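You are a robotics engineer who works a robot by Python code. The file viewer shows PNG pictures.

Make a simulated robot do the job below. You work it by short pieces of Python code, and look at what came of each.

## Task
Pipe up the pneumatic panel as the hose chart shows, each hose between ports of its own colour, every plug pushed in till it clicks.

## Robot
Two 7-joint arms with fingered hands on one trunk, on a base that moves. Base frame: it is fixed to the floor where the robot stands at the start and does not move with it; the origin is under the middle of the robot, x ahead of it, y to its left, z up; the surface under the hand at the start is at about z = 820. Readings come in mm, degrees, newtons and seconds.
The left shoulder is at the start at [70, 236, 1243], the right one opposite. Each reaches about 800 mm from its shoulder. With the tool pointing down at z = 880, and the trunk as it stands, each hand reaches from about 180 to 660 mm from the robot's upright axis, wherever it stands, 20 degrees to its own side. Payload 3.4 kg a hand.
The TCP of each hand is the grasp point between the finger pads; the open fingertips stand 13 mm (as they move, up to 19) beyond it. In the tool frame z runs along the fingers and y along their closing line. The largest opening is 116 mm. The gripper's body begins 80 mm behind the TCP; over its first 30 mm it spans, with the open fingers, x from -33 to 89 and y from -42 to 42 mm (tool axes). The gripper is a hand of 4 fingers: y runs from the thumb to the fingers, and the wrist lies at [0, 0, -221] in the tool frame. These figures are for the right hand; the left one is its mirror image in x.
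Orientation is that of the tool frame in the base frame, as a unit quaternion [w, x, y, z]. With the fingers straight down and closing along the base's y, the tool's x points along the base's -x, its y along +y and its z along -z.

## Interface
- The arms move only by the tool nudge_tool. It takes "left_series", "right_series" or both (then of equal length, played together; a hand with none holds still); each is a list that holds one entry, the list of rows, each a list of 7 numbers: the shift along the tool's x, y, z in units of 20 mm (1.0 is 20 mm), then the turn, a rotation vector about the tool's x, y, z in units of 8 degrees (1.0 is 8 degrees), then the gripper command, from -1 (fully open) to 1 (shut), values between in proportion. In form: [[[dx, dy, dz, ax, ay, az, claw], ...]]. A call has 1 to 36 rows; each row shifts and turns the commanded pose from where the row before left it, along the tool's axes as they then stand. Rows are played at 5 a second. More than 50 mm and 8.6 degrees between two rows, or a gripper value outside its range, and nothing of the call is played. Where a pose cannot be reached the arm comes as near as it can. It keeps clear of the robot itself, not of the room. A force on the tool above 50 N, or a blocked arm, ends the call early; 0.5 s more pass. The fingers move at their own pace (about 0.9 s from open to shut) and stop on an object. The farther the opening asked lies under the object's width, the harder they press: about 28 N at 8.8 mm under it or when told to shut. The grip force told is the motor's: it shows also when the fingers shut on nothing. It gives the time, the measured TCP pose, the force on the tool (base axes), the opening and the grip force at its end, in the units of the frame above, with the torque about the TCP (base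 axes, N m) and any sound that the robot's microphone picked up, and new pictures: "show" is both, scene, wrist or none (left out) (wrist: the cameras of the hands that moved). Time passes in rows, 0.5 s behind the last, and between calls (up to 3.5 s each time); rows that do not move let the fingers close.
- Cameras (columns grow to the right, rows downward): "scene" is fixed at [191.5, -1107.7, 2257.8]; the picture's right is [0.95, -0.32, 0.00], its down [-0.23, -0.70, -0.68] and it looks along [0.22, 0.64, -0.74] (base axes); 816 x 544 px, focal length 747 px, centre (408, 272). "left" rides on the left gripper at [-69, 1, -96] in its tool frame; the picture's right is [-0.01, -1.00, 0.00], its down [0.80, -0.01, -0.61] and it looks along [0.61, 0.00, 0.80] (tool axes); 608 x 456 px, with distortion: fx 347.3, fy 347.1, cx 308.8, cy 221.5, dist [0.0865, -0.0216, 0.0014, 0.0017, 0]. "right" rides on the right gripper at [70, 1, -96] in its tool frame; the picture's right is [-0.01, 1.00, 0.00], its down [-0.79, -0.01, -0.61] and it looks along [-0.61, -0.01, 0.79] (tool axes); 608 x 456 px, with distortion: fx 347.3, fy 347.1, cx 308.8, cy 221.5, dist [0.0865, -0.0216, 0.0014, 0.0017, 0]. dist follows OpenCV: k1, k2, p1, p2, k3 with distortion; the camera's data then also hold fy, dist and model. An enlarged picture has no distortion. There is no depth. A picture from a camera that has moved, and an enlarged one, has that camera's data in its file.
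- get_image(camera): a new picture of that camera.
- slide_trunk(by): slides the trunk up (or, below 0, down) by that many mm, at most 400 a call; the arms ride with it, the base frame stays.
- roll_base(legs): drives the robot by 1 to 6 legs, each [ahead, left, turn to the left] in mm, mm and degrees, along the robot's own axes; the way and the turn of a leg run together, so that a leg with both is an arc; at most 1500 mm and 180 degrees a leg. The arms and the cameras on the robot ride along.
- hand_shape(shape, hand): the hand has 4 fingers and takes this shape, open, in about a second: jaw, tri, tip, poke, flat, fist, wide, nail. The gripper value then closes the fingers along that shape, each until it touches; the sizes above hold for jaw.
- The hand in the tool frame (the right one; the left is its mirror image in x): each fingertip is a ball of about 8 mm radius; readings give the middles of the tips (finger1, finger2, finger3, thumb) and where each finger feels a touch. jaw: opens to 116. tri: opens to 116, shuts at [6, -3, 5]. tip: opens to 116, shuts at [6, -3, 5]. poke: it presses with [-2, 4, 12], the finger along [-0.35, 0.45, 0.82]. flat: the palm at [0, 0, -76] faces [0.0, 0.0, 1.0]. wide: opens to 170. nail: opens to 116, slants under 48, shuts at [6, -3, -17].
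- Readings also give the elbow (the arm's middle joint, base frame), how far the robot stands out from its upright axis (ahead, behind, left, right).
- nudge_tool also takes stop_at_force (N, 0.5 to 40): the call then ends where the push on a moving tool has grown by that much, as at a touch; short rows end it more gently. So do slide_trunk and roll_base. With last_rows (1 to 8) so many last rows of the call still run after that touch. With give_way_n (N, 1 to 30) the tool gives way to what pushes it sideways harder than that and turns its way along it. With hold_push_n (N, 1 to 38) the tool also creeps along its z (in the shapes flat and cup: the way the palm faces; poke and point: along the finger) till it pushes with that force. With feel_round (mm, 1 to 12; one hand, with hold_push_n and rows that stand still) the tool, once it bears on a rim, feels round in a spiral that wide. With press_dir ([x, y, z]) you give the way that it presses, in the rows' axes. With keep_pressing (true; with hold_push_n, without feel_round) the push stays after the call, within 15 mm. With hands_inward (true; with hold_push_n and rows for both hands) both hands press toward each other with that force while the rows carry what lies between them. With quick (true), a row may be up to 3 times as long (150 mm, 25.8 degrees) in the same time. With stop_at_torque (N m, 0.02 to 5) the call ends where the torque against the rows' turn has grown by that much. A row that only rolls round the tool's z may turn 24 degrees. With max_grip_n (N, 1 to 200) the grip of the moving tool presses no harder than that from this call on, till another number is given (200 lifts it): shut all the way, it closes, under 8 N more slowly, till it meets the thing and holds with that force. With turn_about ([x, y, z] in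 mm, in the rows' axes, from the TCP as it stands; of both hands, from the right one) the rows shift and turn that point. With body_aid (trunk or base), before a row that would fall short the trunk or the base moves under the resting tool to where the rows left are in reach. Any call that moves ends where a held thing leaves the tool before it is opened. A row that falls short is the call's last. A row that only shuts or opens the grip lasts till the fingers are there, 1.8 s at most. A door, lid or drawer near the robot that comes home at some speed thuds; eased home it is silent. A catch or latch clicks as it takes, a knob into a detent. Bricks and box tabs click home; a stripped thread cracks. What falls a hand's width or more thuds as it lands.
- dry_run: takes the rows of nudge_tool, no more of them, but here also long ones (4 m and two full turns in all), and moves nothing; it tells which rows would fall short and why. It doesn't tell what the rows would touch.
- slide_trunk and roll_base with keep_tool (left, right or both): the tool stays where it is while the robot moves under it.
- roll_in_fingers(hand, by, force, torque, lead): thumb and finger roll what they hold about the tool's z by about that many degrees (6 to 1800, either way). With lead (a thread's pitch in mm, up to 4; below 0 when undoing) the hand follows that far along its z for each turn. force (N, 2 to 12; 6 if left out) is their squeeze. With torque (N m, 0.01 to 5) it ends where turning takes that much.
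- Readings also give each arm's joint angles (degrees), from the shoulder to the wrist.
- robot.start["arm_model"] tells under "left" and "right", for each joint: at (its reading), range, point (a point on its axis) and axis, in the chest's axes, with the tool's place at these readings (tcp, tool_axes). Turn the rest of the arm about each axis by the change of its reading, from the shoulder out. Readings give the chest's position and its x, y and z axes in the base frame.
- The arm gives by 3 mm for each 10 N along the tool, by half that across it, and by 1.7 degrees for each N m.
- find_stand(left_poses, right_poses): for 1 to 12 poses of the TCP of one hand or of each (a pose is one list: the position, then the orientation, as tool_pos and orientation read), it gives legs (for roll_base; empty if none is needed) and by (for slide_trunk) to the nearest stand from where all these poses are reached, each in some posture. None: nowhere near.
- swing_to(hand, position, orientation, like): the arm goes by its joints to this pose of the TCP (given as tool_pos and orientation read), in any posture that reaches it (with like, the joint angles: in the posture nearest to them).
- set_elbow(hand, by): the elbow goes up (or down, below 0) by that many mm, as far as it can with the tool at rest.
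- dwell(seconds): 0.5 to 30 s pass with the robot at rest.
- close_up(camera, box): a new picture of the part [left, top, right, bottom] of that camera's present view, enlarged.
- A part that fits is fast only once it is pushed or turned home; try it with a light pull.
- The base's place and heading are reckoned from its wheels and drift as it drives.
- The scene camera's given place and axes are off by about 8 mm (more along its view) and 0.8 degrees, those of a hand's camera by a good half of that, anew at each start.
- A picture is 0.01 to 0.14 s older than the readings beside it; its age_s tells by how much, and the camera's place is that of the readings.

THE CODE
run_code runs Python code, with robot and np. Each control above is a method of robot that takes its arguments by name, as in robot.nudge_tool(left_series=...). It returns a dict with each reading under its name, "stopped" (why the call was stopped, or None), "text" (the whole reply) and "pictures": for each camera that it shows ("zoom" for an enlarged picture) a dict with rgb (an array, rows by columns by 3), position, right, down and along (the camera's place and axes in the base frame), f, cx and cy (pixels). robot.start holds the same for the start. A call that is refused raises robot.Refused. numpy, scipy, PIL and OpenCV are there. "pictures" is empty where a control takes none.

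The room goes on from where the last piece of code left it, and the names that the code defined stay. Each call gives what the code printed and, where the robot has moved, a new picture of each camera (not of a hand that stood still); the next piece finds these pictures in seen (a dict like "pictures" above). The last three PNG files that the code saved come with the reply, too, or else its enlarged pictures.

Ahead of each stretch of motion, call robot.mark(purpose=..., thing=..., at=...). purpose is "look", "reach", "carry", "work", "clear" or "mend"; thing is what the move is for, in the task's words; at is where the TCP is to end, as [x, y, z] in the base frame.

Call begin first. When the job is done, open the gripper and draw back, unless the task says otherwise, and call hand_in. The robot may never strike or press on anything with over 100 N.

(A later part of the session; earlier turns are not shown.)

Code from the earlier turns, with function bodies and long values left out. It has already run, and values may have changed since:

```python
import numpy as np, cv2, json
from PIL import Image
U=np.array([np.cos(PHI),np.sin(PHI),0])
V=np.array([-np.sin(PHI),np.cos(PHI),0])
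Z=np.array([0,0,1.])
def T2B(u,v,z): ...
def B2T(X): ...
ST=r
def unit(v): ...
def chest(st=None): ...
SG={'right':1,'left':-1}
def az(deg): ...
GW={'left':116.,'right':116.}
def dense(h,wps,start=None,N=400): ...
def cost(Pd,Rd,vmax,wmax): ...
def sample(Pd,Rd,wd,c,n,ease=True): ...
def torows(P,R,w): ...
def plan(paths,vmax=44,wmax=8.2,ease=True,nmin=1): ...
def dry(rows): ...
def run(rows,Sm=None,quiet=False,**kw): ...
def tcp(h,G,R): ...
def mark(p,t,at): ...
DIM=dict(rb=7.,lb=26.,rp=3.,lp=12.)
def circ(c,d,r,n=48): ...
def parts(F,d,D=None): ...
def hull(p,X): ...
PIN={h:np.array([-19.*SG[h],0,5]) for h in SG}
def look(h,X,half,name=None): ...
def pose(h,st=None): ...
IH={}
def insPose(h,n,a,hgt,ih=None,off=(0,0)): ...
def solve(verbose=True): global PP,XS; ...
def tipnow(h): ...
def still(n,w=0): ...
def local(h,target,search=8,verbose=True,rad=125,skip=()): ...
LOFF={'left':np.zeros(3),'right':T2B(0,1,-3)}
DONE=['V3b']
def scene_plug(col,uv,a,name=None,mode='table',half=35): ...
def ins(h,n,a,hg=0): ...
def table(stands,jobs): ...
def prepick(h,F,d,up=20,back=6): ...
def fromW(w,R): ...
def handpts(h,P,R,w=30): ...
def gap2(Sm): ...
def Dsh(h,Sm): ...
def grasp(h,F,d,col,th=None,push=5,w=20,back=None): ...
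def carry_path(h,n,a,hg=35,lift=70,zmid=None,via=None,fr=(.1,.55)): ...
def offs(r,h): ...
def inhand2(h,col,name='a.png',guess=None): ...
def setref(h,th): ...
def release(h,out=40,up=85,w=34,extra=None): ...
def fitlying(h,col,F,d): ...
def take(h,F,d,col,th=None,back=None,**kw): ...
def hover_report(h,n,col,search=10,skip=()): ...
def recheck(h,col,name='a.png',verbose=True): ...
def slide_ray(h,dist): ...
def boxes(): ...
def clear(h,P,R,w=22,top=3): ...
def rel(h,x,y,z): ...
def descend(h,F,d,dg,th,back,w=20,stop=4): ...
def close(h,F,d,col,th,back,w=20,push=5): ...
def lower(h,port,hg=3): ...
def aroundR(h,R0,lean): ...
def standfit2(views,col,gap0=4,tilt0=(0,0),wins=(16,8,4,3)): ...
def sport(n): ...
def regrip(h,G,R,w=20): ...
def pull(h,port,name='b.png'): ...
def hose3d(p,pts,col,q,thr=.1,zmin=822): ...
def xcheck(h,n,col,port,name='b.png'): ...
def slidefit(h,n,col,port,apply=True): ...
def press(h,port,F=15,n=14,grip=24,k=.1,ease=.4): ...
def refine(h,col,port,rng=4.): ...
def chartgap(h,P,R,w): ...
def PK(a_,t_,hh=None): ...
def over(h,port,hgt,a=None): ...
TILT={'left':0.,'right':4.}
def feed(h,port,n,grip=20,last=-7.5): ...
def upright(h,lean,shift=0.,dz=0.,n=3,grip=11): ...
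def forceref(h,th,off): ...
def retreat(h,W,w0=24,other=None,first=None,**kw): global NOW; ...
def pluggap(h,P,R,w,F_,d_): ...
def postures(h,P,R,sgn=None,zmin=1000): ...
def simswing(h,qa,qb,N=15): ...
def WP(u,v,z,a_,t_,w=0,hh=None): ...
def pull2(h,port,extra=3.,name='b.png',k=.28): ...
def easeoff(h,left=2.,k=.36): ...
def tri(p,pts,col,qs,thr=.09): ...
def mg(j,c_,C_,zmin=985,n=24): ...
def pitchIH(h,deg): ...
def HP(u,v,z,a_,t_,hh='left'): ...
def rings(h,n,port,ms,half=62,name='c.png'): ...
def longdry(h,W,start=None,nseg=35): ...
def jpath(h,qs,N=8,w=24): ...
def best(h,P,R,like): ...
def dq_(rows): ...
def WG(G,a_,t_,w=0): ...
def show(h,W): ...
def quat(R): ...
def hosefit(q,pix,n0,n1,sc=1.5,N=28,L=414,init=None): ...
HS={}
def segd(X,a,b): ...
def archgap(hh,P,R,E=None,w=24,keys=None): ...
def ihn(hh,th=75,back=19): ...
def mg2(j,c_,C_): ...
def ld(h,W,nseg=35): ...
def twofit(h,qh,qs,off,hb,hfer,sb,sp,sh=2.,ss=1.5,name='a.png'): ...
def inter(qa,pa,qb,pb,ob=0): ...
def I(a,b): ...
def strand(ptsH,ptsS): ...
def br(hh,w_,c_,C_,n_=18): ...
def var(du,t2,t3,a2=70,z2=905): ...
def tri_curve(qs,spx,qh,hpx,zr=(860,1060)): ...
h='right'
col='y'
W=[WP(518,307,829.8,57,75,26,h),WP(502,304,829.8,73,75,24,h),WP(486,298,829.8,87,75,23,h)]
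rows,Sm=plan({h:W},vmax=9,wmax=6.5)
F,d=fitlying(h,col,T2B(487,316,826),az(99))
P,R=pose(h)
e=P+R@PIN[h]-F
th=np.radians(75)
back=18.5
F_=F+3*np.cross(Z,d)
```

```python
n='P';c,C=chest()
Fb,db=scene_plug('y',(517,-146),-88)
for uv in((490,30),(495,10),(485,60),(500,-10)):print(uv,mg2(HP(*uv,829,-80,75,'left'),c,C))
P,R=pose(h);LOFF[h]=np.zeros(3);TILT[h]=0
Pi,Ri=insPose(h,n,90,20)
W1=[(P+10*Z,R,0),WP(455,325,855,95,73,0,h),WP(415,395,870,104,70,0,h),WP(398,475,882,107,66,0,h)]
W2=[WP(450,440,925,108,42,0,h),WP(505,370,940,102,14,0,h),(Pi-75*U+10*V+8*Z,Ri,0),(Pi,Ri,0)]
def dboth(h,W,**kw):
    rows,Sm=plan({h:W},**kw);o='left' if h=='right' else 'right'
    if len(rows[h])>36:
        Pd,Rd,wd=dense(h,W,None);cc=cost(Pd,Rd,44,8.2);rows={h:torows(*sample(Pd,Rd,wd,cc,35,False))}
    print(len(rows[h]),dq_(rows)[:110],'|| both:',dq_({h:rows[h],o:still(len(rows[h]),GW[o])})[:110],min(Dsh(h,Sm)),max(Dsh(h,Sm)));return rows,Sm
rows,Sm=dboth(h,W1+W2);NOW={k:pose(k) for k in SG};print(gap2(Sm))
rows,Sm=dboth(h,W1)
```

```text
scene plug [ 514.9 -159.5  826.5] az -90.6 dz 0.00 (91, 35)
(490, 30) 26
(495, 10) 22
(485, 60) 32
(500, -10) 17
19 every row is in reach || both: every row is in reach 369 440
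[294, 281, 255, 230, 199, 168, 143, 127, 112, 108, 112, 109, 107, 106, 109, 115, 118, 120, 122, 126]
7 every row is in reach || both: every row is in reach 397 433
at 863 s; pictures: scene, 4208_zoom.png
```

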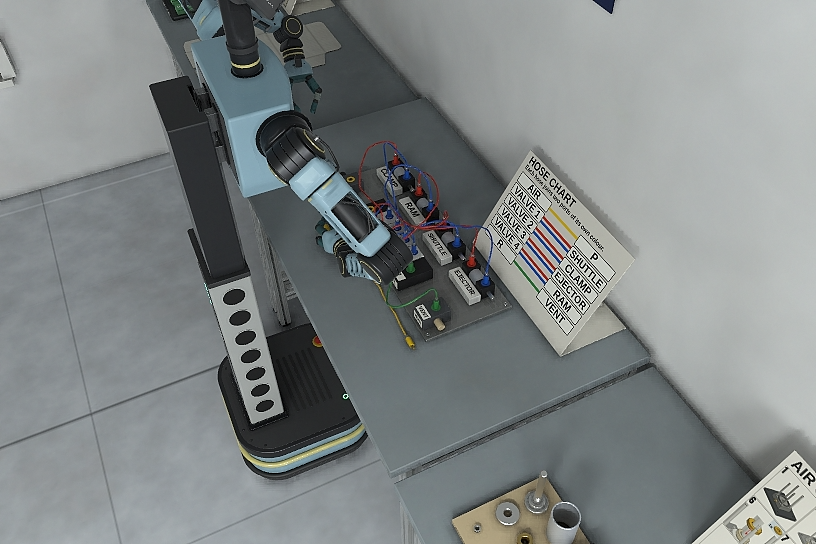

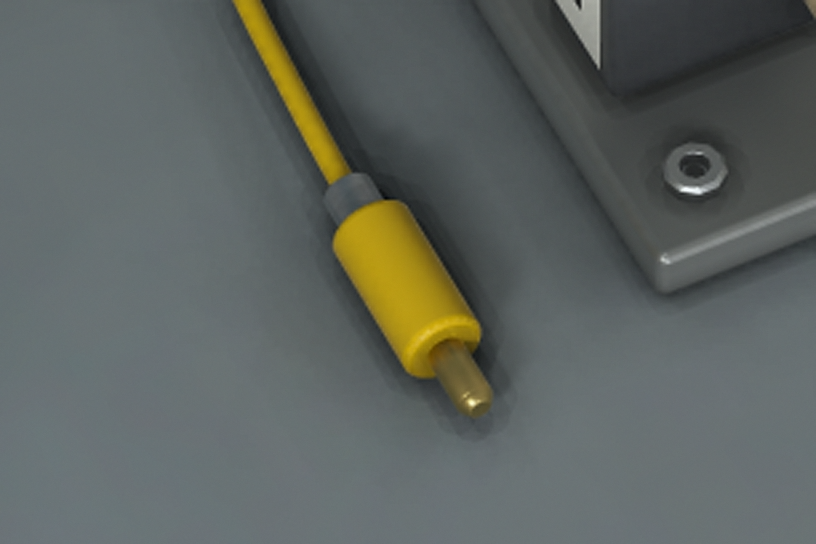

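```python
rows,Sm=plan({h:W1},vmax=28)
mark('carry','yellow hose plug to port P',Pi)
r=run(rows,Sm,max_grip_n=14);offs(r,h);print(r.get('heard'),B2T(np.array(ST['right_elbow'])))
recheck(h,col,'a.png')
q=look('scene',T2B(490,60,840),170,'b.png')
```

```text
t 865.9 stopped: None
  right T [397.4 478.6 899.6] F [0.7, -0.3, -1.0] M [0.02, 0.03, -0.02] w 0.1 g 13.9 q [39.4, 10.0, -113.9, 98.1, 35.7, -8.4, 87.3]
  * right_touch : [None, [-18.6, 5.7, 3.6], [-18.3, -6.9, 5.2], None]
  * right joints allow a turn about the tool's z of : [170.0, -360.0]
  err right [ 1.   1.8 -1.3] 0.4
  touch offset 0.5 -> axis offset 1.2 (toward camera +), z 4.4, sep 11.9
None [ 522.1    3.4 1093.4]
  recheck: pitch -1.2 lateral -0.1 yaw 1.1 axial -0.0 51 30
at 866 s; pictures: scene, right, a.png, b.png
```

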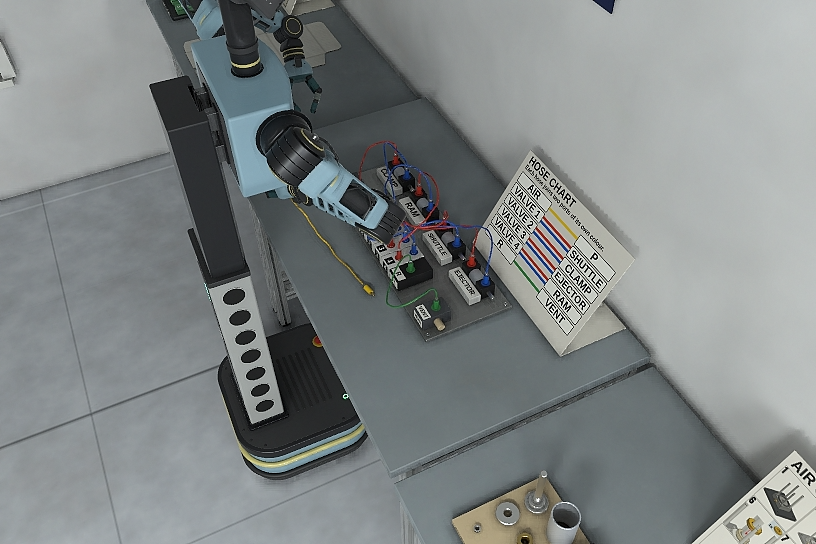

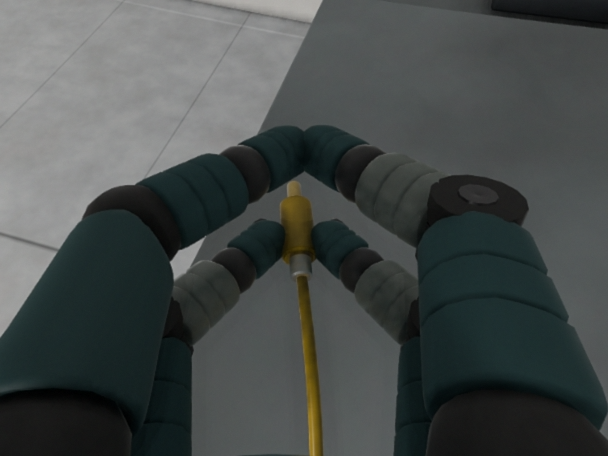

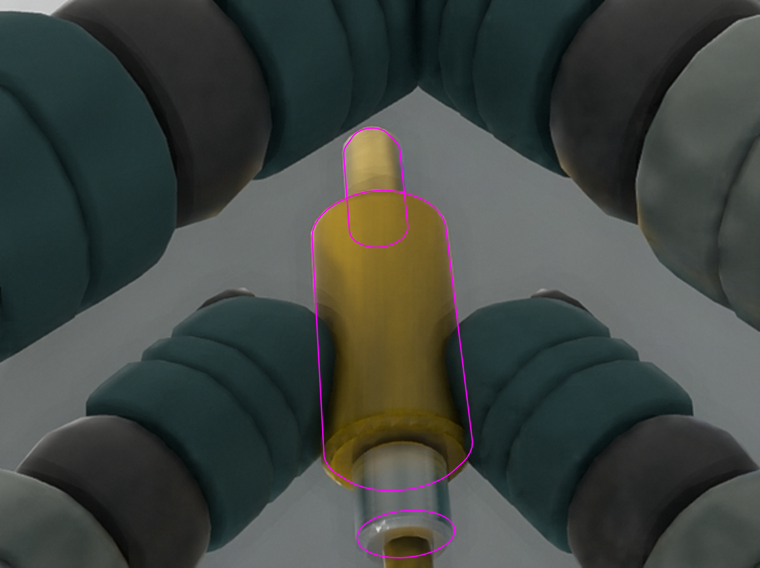

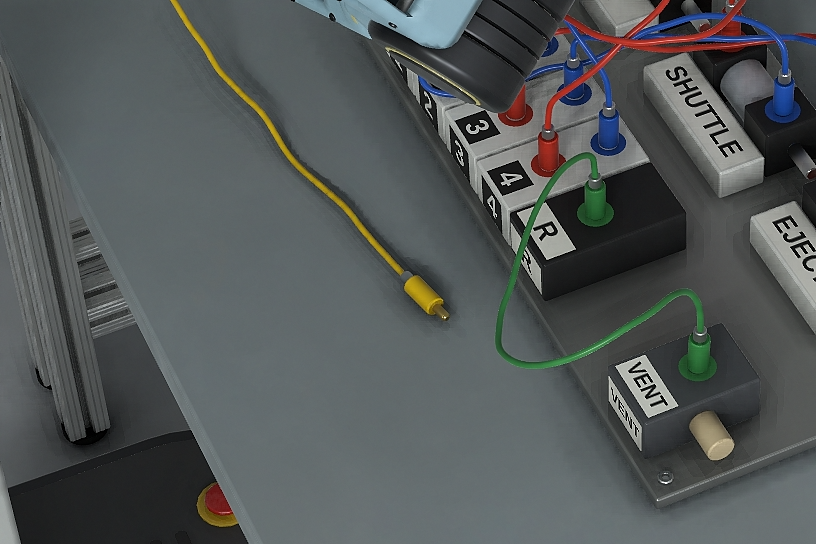

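```python
Pi,Ri=insPose(h,n,90,18)
W2=[WP(445,440,920,108,42,0,h),WP(492,365,932,102,14,0,h),(Pi-72*U,Ri,0)]
rows,Sm=dboth(h,W2,vmax=34)
print([clear(h,p_,r_,10,1)[0][:2] for p_,r_ in zip(Sm[h][0],Sm[h][1])])
r=run(rows,Sm,max_grip_n=14);offs(r,h);print(r.get('heard'),B2T(np.array(ST['right_elbow'])))
recheck(h,col,'a.png')
q=look('scene',T2B(540,200,880),190,'b.png')
```

```text
12 every row is in reach || both: every row is in reach 363 424
[(104, 'AIR'), (99, 'AIR'), (95, 'AIR'), (94, 'AIR'), (91, 'AIR'), (89, 'AIR'), (84, 'AIR'), (82, 'AIR'), (79, 'AIR'), (64, 'valves'), (53, 'valves'), (44, 'valves'), (35, 'valves')]
t 869.1 stopped: None
  right T [536.3 302.  918.9] F [-0.3, 0.3, -0.6] M [0.03, -0.01, -0.01] w 0.1 g 13.9 q [69.4, -6.4, -111.1, 101.8, 66.8, -94.1, 112.0]
  * right_touch : [None, [-18.1, 6.0, 4.3], [-17.4, -7.8, 5.6], None]
  * right joints allow a turn about the tool's z of : [70.0, -280.0]
  err right [ 1.1 -1.1 -0.3] 0.4
  touch offset 1.2 -> axis offset 3.0 (toward camera +), z 4.9, sep 11.9
None [ 607.    82.6 1210.6]
  recheck: pitch -2.2 lateral -0.3 yaw 3.2 axial 0.0 51 31
at 869 s; pictures: scene, right, a.png, b.png
```

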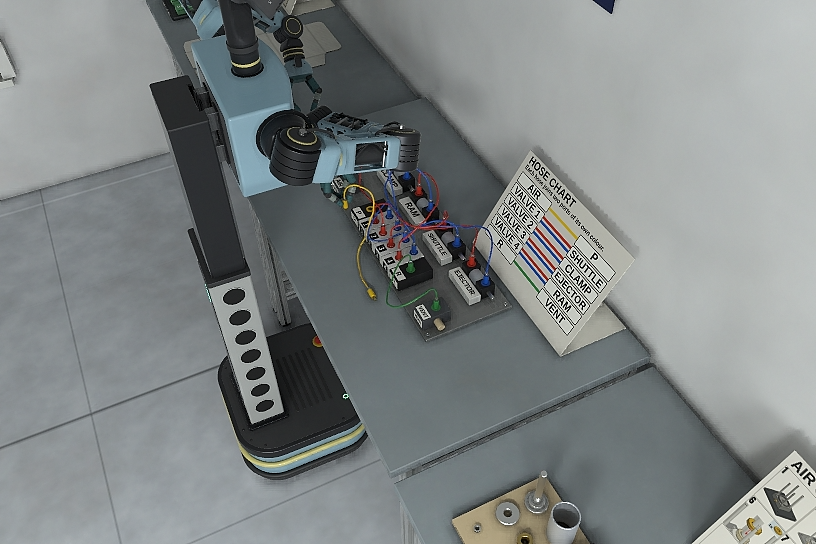

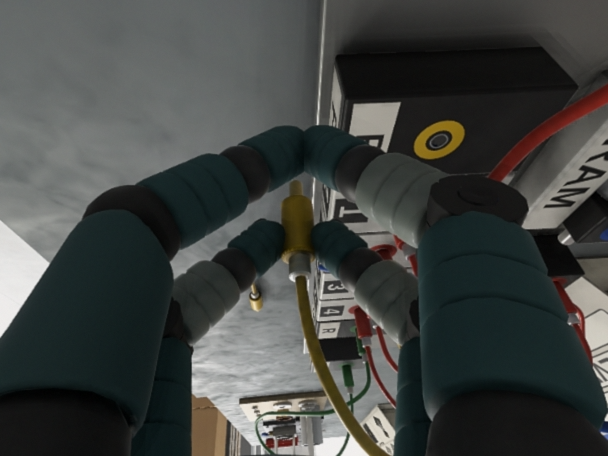

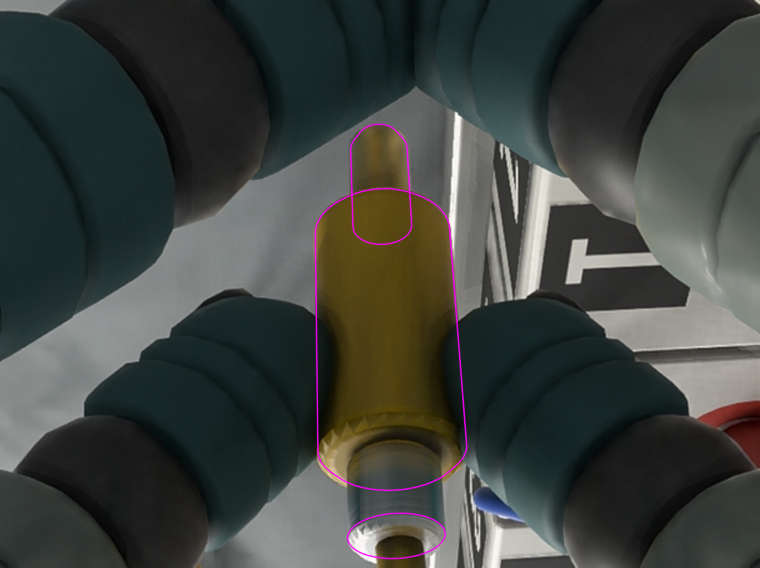

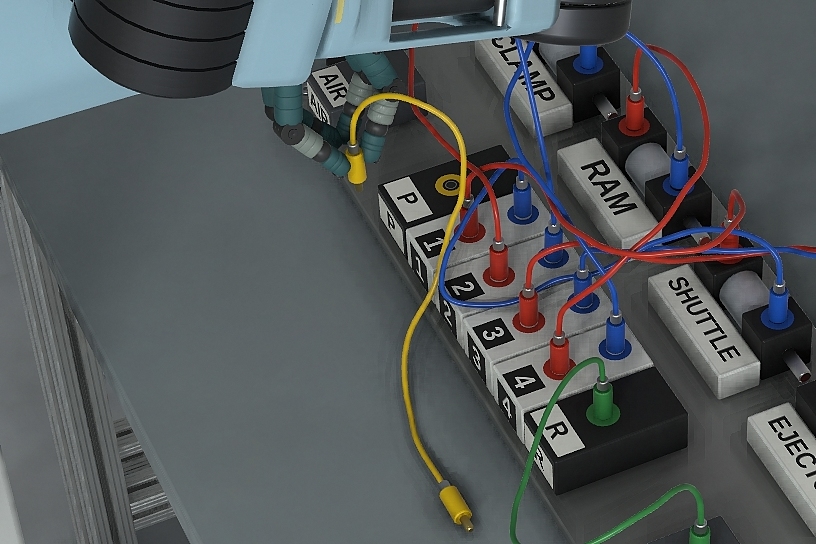

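```python
LOFF[h]=np.zeros(3)
port=local(h,n,search=10,skip=tuple(DONE))
print('  port - tip',B2T(port-tipnow(h)[0]),'dir',B2T(tipnow(h)[1])*100)
def xc2(h,n,port,half=50,name='b.png'):
    tip,d_=tipnow(h);sp_=sport(n);off=sp_-port;qs=look('scene',(tip+off+sp_)/2+12*Z,half)
    im=cv2.resize(qs['rgb'],None,fx=1.25,fy=1.25,interpolation=cv2.INTER_CUBIC);B,Pn=parts(tip-DIM['lp']*d_+off,d_)
    for H in(hull(qs,B),hull(qs,Pn),hull(qs,circ(sp_,Z,11.4))):cv2.polylines(im,[np.round((H+.5)*1.25*16-8).astype(np.int32)],True,(255,0,255),1,cv2.LINE_AA,4)
    Image.fromarray(im).save(name)
xc2(h,n,port,40)
q=look(h,port,24);im=cv2.resize(q['rgb'],None,fx=1.25,fy=1.25,interpolation=cv2.INTER_CUBIC)
for H in(hull(q,circ(port,Z,11.4)),hull(q,circ(port,Z,3.2))):cv2.polylines(im,[np.round((H+.5)*1.25*16-8).astype(np.int32)],True,(255,0,255),1,cv2.LINE_AA,4)
Image.fromarray(im).save('a.png')
```

```text
local shift [ 0.1  1.5 -2.2] rot [0. 0. 0.] [('P', 72, 0.0, 11.5)]
  port - tip [ 69.9   1.9 -19.8] dir [  3.9   1.9 -99.9]
at 869 s; pictures: b.png, a.png
```

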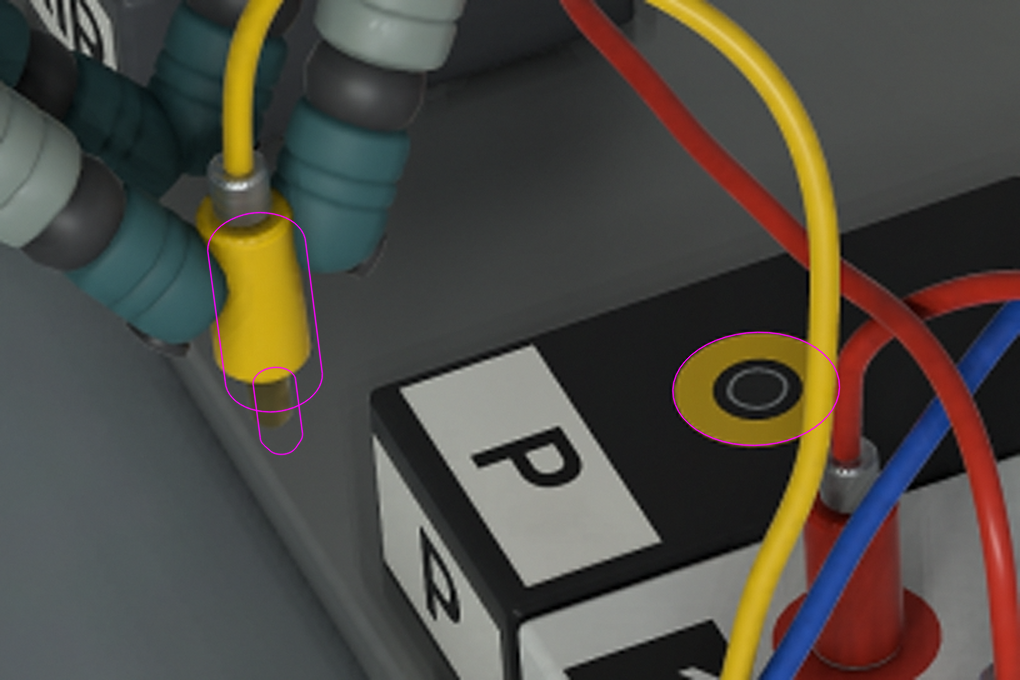

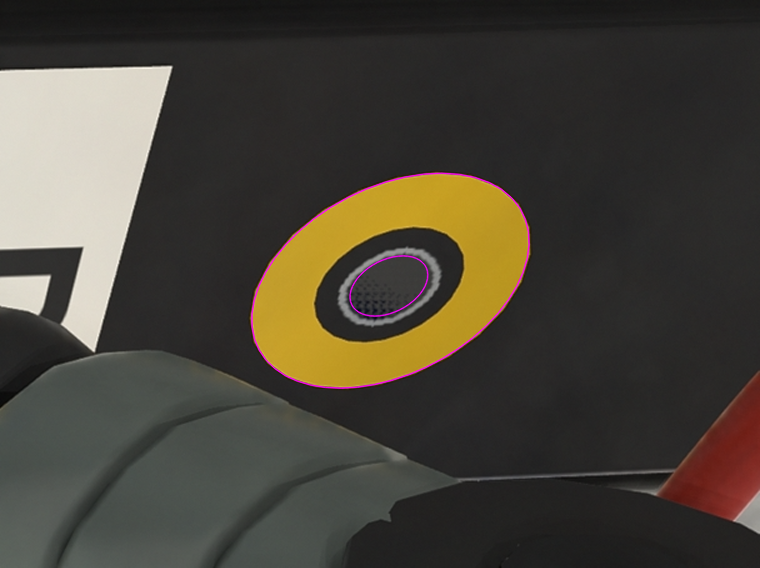

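```python
slide_ray(h,-4.);xc2(h,n,port,40,'c.png')
Pe,Re=over(h,port,9);P,R=pose(h)
W=[(Pe-50*U+3*Z,Re,0),(Pe-20*U+1*Z,Re,0),(Pe,Re,0)]
rows,Sm=plan({h:W},vmax=16);print([clear(h,p_,r_,10,1)[0][:2] for p_,r_ in zip(Sm[h][0],Sm[h][1])])
if dry(rows):
    r=run(rows,Sm,max_grip_n=14);offs(r,h);print(r.get('heard'))
    print('  port - tip',B2T(port-tipnow(h)[0]),'dir',B2T(tipnow(h)[1])*100)
    xcheck(h,n,col,port)
```

```text
[(35, 'valves'), (29, 'valves'), (23, 'valves'), (20, 'valves'), (20, 'valves'), (19, 'valves'), (19, 'valves')]
6 rows; every row is in reach
t 870.7 stopped: None
  right T [607.2 301.4 905.1] F [-0.2, -0.6, -0.1] M [0.02, 0.02, -0.02] w 0.1 g 14.3 q [70.5, -5.7, -109.7, 87.9, 69.7, -90.2, 96.8]
  * right_touch : [None, [-19.2, 5.2, 3.8], [-17.8, -6.7, 5.7], None]
  * right joints allow a turn about the tool's z of : [100.0, -270.0]
  err right [-0.2 -1.   1. ] 0.4
  touch offset 0.5 -> axis offset 1.1 (toward camera +), z 4.8, sep 11.1
None
  port - tip [  0.2   1.1 -10.1] dir [  -0.3   -0.3 -100. ]
at 871 s; pictures: scene, right, c.png, b.png, a.png
```

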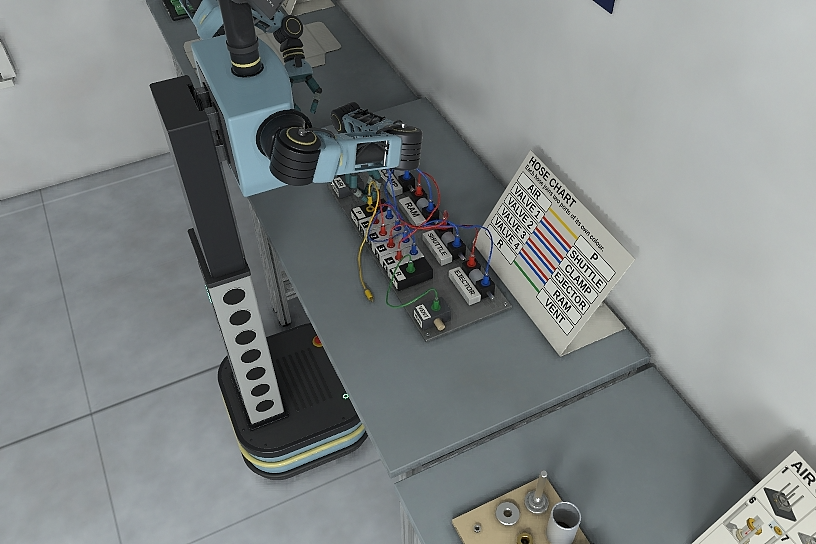

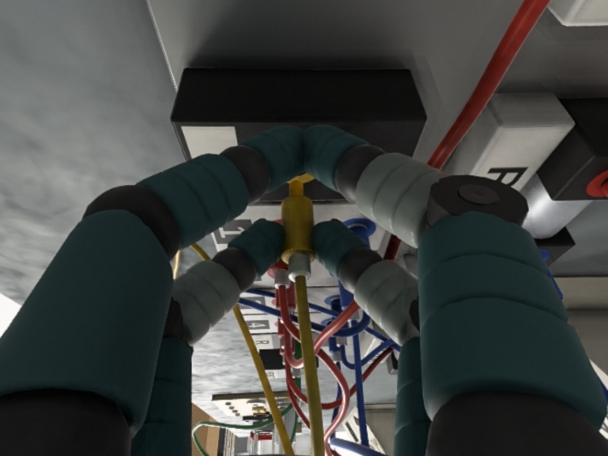

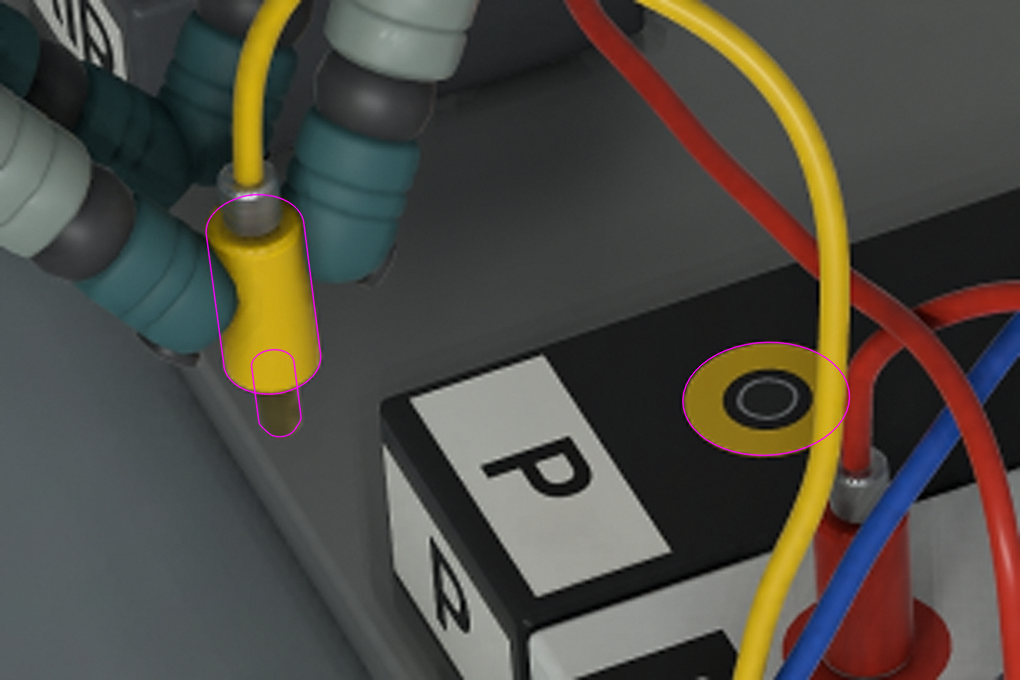

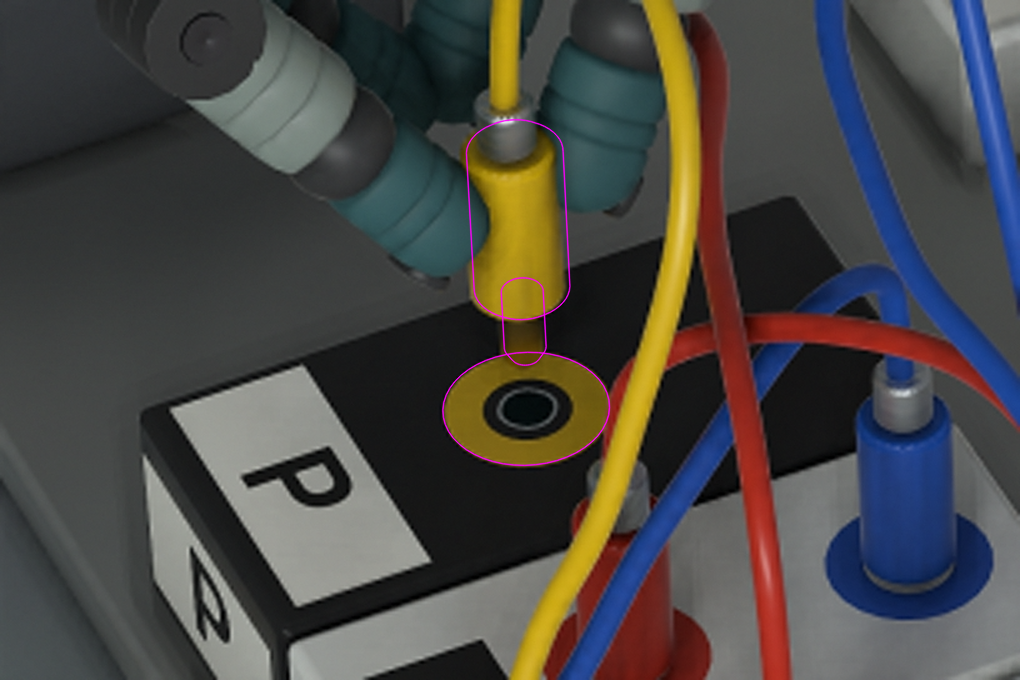

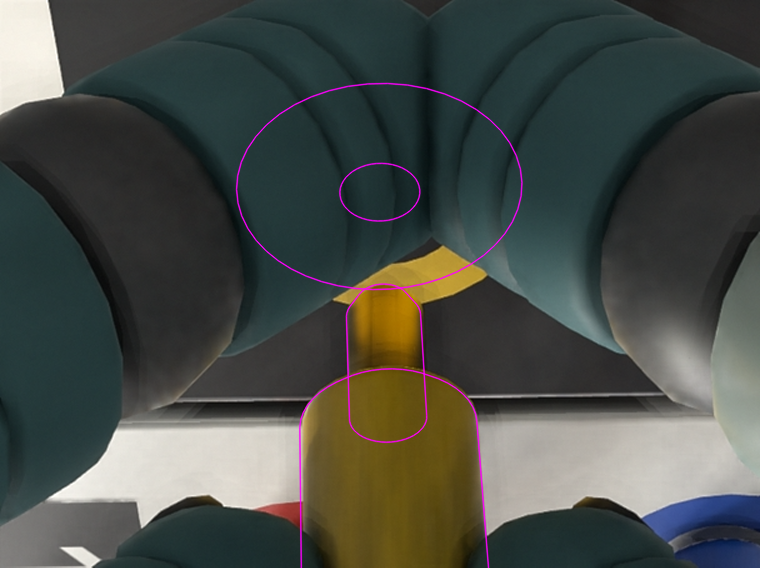

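```python
port=port+.5*U-1.*V+1.*Z
Ft,dt=IH[h];print('behind',(Ft-PIN[h])@dt,'off',(Ft-PIN[h])-((Ft-PIN[h])@dt)*dt)
r,e=feed(h,port,n,grip=18,last=-7.5);print(r.get('heard'),B2T(np.array(ST[h+'_ft_force'])))
q=look('scene',PP[n]+12*Z,30,'b.png')
```

```text
behind 16.8355281329487 off [ 2.  -0.9 -0.7]
t 872.9 stopped: None
  right T [608.8 300.9 890.1] F [-1.2, -0.1, 3.9] M [-0.04, 0.03, -0.07] w 0.1 g 18.3 q [68.9, -6.3, -110.9, 85.4, 68.4, -88.7, 96.1]
  * right_touch : [None, [-19.1, 5.3, 4.0], [-17.8, -7.2, 4.9], None]
  * right joints allow a turn about the tool's z of : [80.0, -270.0]
  touch offset 0.5 -> axis offset 1.3 (toward camera +), z 4.5, sep 11.1
  tip - port [-0.3  1.8 -6.7]
None [-1.2  0.1  3.9]
at 873 s; pictures: scene, right, a.png, b.png
```

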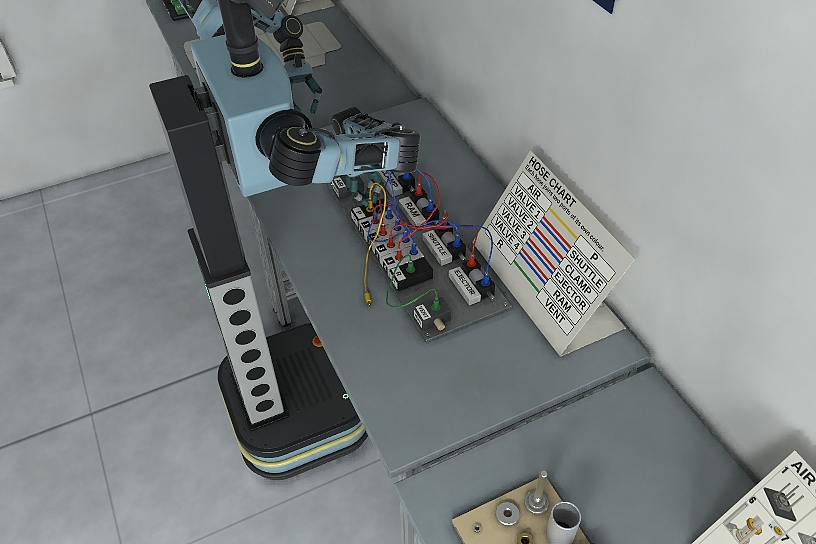

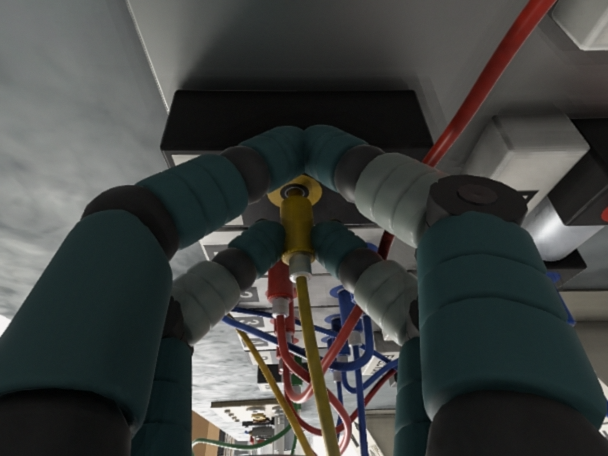

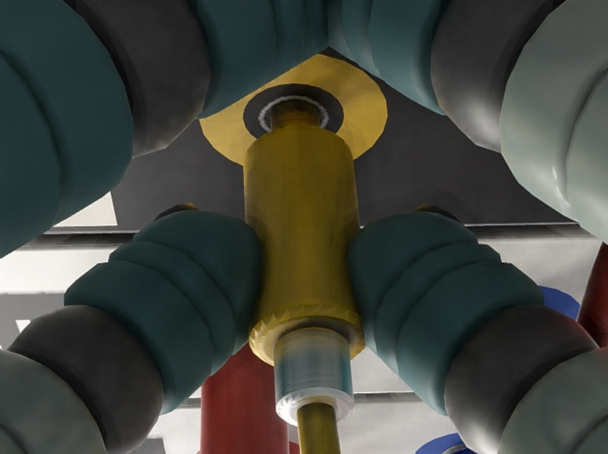

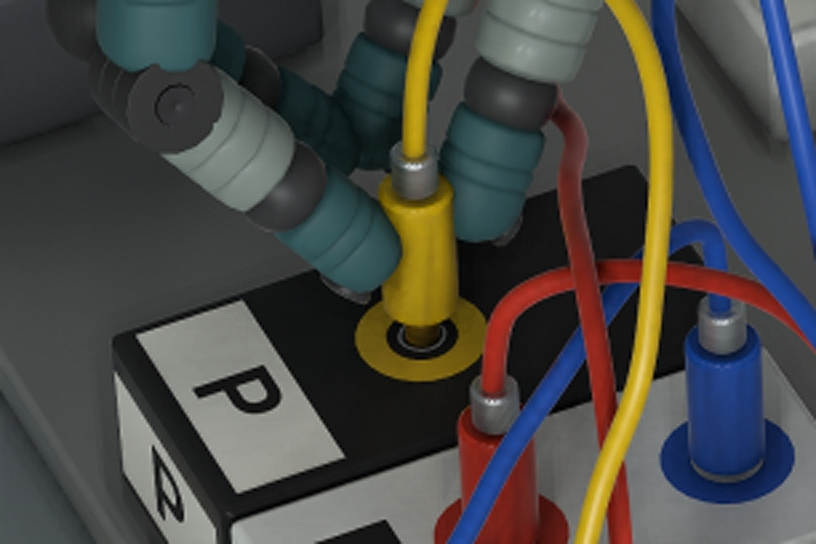

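```python
r=press(h,port,F=20,grip=28,k=0,n=12);print('heard',r.get('heard'))
q=look('scene',PP[n]+12*Z,30,'b.png')
```

```text
t 875.7 stopped: None
  right T [608.5 300.9 880.6] F [-2.0, -2.5, 19.0] M [-0.34, 0.0, -0.02] w 0.0 g 28.6 q [67.8, -7.1, -111.5, 83.4, 67.7, -88.3, 95.6]
  * left_mean force : [0.01, 0.04, 0.1]
  * right_mean force : [-1.65, -1.19, 13.49]
  * right_touch : [None, [-18.8, 6.1, 4.5], [-18.0, -7.5, 4.5], None]
  * right joints allow a turn about the tool's z of : [100.0, -270.0]
  * heard : snap
  touch offset 0.6 -> axis offset 1.5 (toward camera +), z 4.5, sep 11.3
  tip - port [ -0.8   0.4 -13.4]
heard snap
at 876 s; pictures: scene, right, a.png, b.png
```

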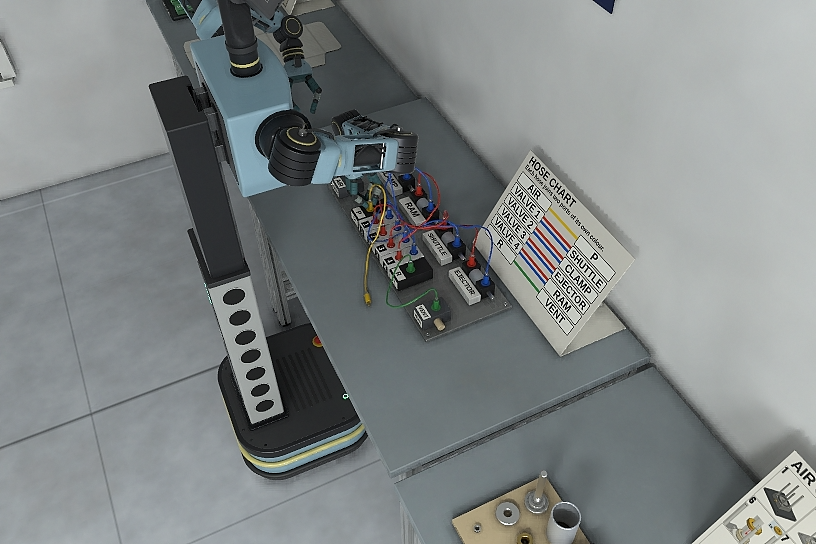

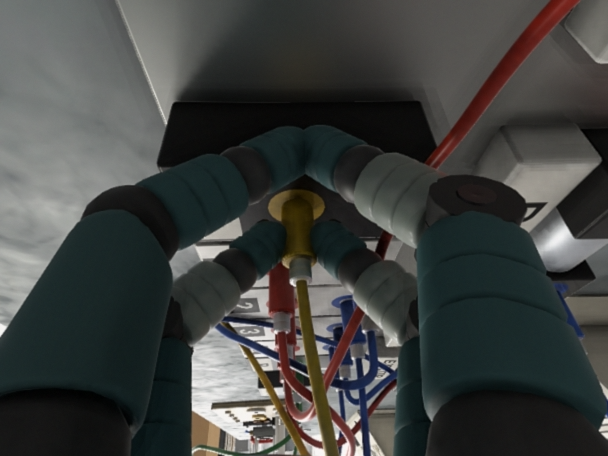

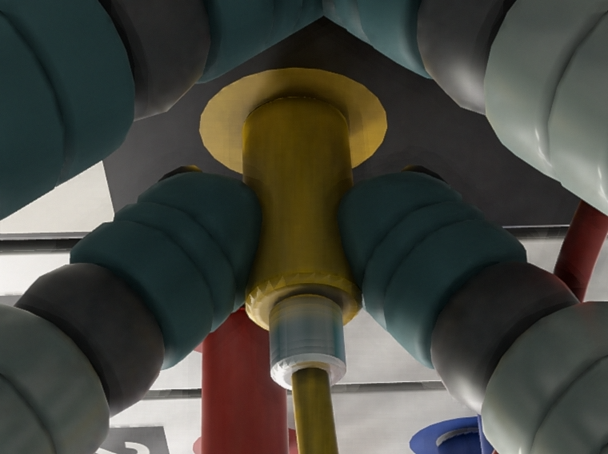

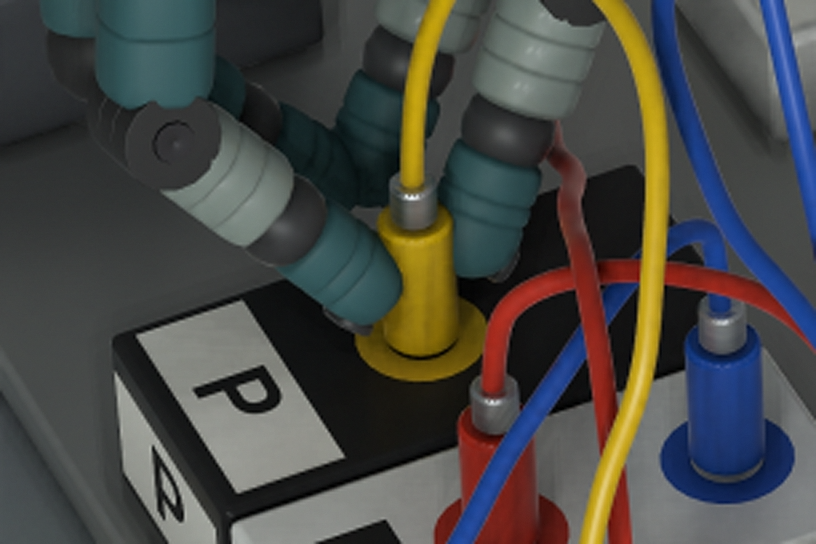

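```python
r=easeoff(h,left=1)
r=pull(h,port,'a.png')
Fb,db=scene_plug('y',(480,12),-105,'c.png')
q=look('scene',T2B(540,160,880),190,'b.png')
```

```text
eased [-0.4, -0.5, 6.7]
  pull: [-1.18, -0.52, -3.16] [-1.1, -0.9, -4.0] None tip - port [ -1.    1.6 -12.4]
  scene plug [477.6  11.3 826.5] az -105.5 dz 0.00 (87, 32)
at 878 s; pictures: scene, a.png, c.png, b.png
```

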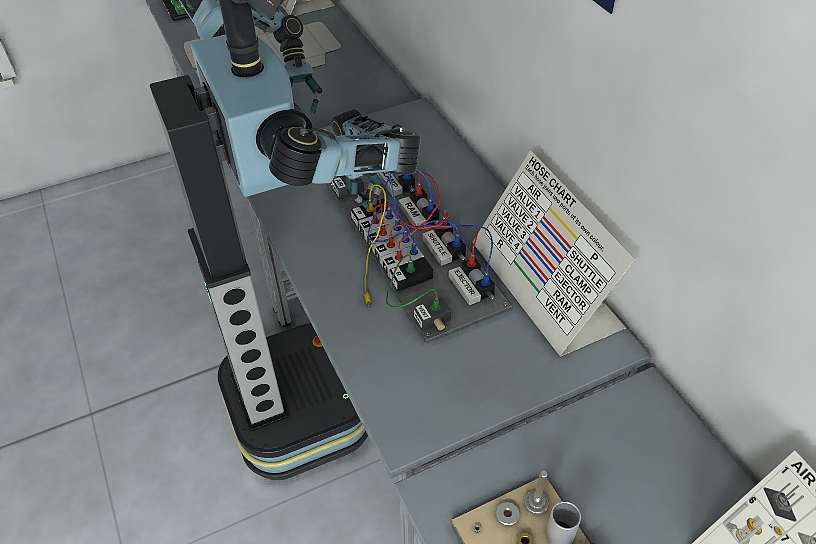

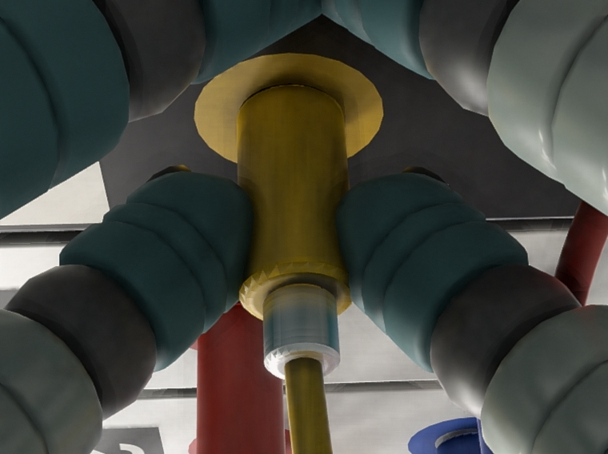

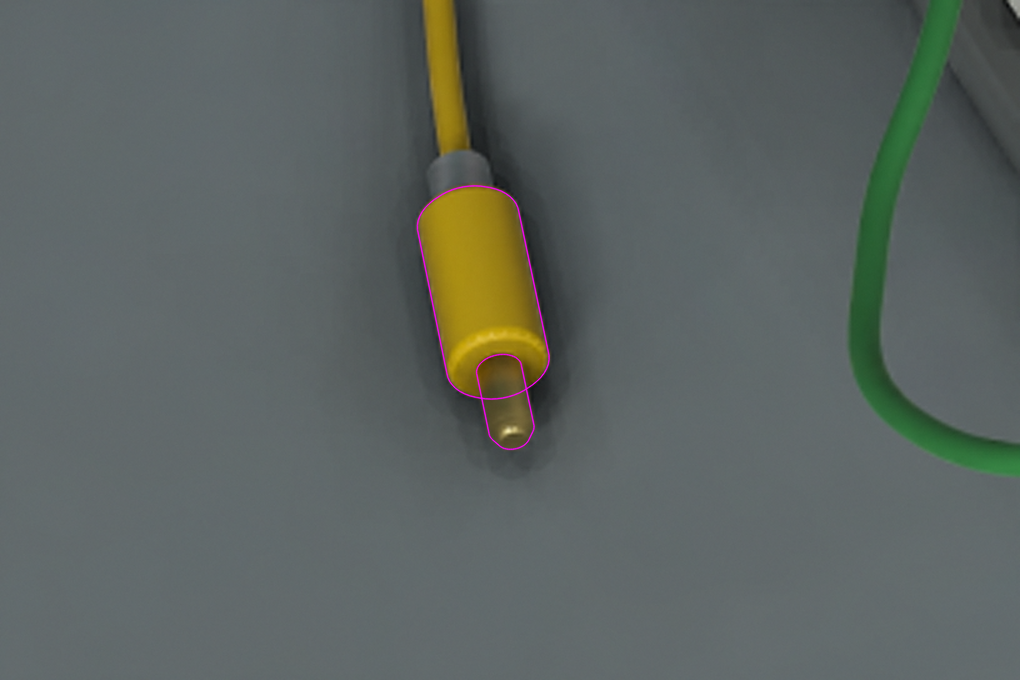

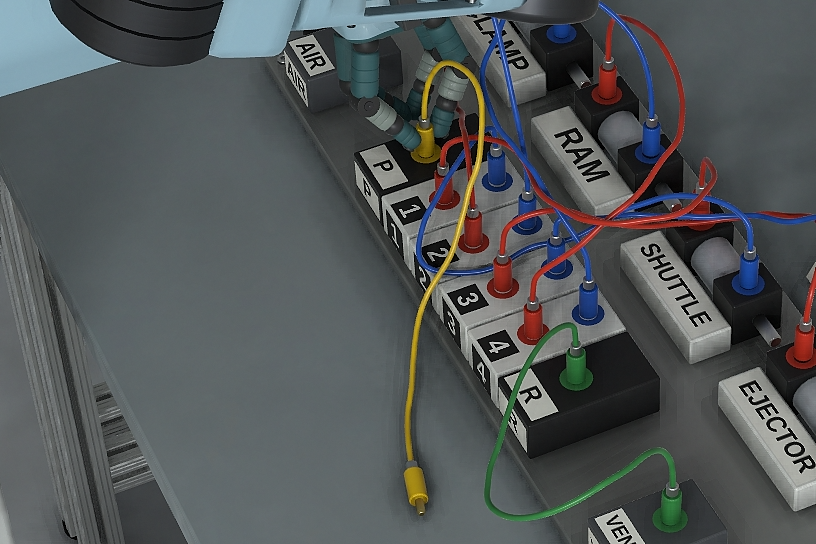

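```python
DONE.append(n);print(len(DONE))
c,C=chest(); g='left'
for k,v_ in HS.items():print(k,np.array([B2T(x) for x in v_]).max(0) if len(v_) else None)
P,R=pose(h);a=unit(R[:,0]*SG[h]*[1,1,0])
first=[(P+3*a+12*Z,R,24),(P+18*a+55*Z,R,26),(P+35*a+115*Z,R,28)]
Wr=[WP(625,290,1070,85,-8,28,h),WP(670,130,1100,65,0,28,h),WP(660,-60,1090,45,5,28,h),WP(600,-230,1040,25,10,28,h),WP(540,-320,990,15,15,28,h)]
for w_ in Wr:br(h,w_,c,C)
Wl=[WP(500,480,965,-100,55,28,g),WP(455,300,935,-95,68,28,g),WP(462,130,915,-92,74,27,g),WP(483,46,884,-93,75,26,g)]
for w_ in Wl+[WP(482.5,29,829,-93,75,26,g)]:br(g,w_,c,C)
```

```text
19
CLb [ 756.3  356.5 1051.4]
RAMb [ 754.7  232.3 1034.2]
RAMr [ 755.5  278.4 1013.1]
[ 625.  290. 1070.] 411 (156, 'plugP') [(23, [106, 1, -107, 101, 105, -79, 99])]
[ 670.  130. 1100.] 341 (187, 'plugV3b') [(24, [114, 39, -113, 119, 103, -75, 98])]
[ 660.  -60. 1090.] 317 (186, 'plugEJr') [(18, [43, 79, -40, 125, 86, -92, 86]), (18, [-18, 121, 8, 125, 109, -59, 81])]
[ 600. -230. 1040.] 355 (156, 'plugVENT') [(15, [-32, 54, 44, 116, 70, -100, 63]), (28, [31, 116, -56, 116, 107, -52, 65]), (22, [127, 2, 125, 116, 73, 52, 141])]
[ 540. -320.  990.] 403 (190, 'silencer') [(19, [-47, 47, 57, 103, 73, -86, 50]), (29, [47, 118, -84, 103, 116, -42, 47]), (34, [101, 17, 113, 103, 96, 73, 132]), (8, [-31, 138, -56, 103, 42, 32, 152])]
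[500. 480. 965.] 298 (103, 'AIR') [(14, [-47, 32, 24, 130, 94, -92, -4]), (14, [55, 101, -106, 130, 136, -45, -26]), (14, [-43, 124, -25, 130, 17, 36, 102]), (5, [96, -11, 142, 130, 86, 92, 57])]
[455. 300. 935.] 295 (87, 'valves') [(13, [-30, 59, -36, 130, 100, -34, -4]), (2, [150, 121, 144, 130, 100, -34, -4]), (13, [57, 66, -129, 130, 20, 11, 93])]
[462. 130. 915.] 371 (62, 'valves') [(32, [8, 34, -79, 112, 74, -13, 27]), (28, [28, 34, -101, 112, 136, 4, -22])]
[483.  46. 884.] 448 (24, 'valves') [(38, [23, 15, -93, 90, 112, -4, 0]), (35, [38, 12, -110, 90, 86, 10, 41])]
[483.  29. 829.] 501 (10, 'plate') [(29, [11, 6, -80, 72, 125, -17, -27]), (29, [23, 7, -97, 72, 2, 11, 111])]
at 878 s; pictures: none, as the robot has not moved
```

```python
Wl=[WP(505,480,950,-100,55,28,g),WP(455,300,920,-95,68,28,g),WP(460,135,908,-92,74,27,g),WP(481,48,886,-93,75,26,g)]
rows,Sm=retreat(h,Wr,w0=22,other={g:Wl},first=first)
print(len(rows[h]),dq_(rows))
print([archgap(h,p_,r_)[0] for p_,r_ in zip(Sm[h][0],Sm[h][1])])
for a_ in(-100,-130,-160):
    Pi,Ri=insPose(g,'AIR',a_,30,ihn(g))
    Wc=[WP(482.5,29,829,-93,75,20,g),WP(478,50,880,-95,68,0,g),WP(470,180,930,-100,45,0,g),WP(510,330,950,(a_-100)/2,12,0,g),(Pi,Ri,0)]
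    Pd,Rd,wd=dense(g,Wl+Wc,None);cc=cost(Pd,Rd,44,8.2);S_=sample(Pd,Rd,wd,cc,35,False)
    print(a_,dq_({g:torows(*S_)})[:100],Dsh(g,{g:S_})[18:])
```

```text
right D 312 466 clear [(79, 'plugP'), (118, 'plugP')]
left D 297 445 clear [(23, 'valves'), (28, 'valves')]
gap 64
23 every row is in reach
[41, 35, 32, 16, 10, 12, 18, 31, 50, 65, 80, 82, 90, 104, 128, 157, 186, 213, 241, 272, 302, 325, 337]
-100 left hand would fall short: row 32, 33, 34, 35 (row 32: the arm would meet the other arm; short by 2 [467, 497, 469, 432, 395, 361, 332, 306, 285, 269, 258, 251, 248, 250, 260, 277, 300, 325]
-130 left hand would fall short: row 21, 22, 23, 24, 25, 26, 27, 28, 29, 30, 31, 32, 33, 34, 35 (row 21:  [483, 486, 447, 409, 372, 341, 313, 293, 277, 266, 259, 255, 254, 253, 257, 265, 277, 292]
-160 left hand would fall short: row 32, 33, 34, 35 (row 32: the arm would meet the other arm; short by 2 [469, 427, 386, 351, 319, 298, 284, 274, 268, 263, 261, 260, 254, 251, 250, 252, 256, 263]
at 878 s; pictures: scene
```

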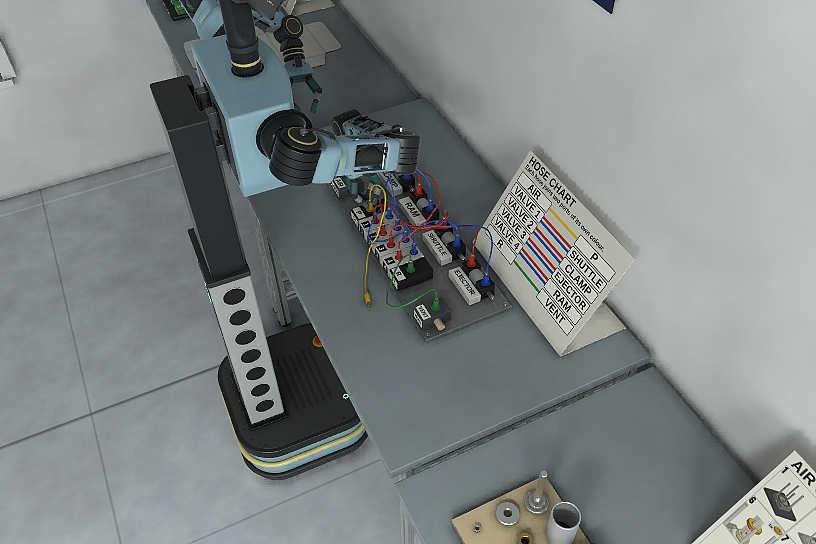

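```python
rows,Sm=retreat(h,[WP(606,322,1030,88,-12,28,h)],w0=22,first=first[:2],vmax=38)
print(len(rows[h]),dq_(rows),[archgap(h,p_,r_)[0] for p_,r_ in zip(Sm[h][0],Sm[h][1])])
mark('clear','yellow hose plug in P',Wr[-1][0])
r=run(rows,Sm,max_grip_n=20);print(r.get('heard'))
q=look('scene',T2B(580,240,900),170,'b.png')
```

```text
right D 440 466 clear [(53, 'plugP'), (85, 'plugP')]
gap 99
7 every row is in reach [41, 37, 33, 24, 11, 11, 18]
t 880.7 stopped: None
  right T [ 608.2  341.7 1030.3] F [0.7, 0.5, 0.3] M [-0.02, -0.02, 0.01] w 28.4 g 0.0 q [78.6, -6.6, -93.1, 92.7, 80.6, -100.9, 100.2]
  * right joints allow a turn about the tool's z of : [70.0, -270.0]
  err right [ 0.5  0.1 -0.3] 0.3
None
at 881 s; pictures: scene, right, b.png
```

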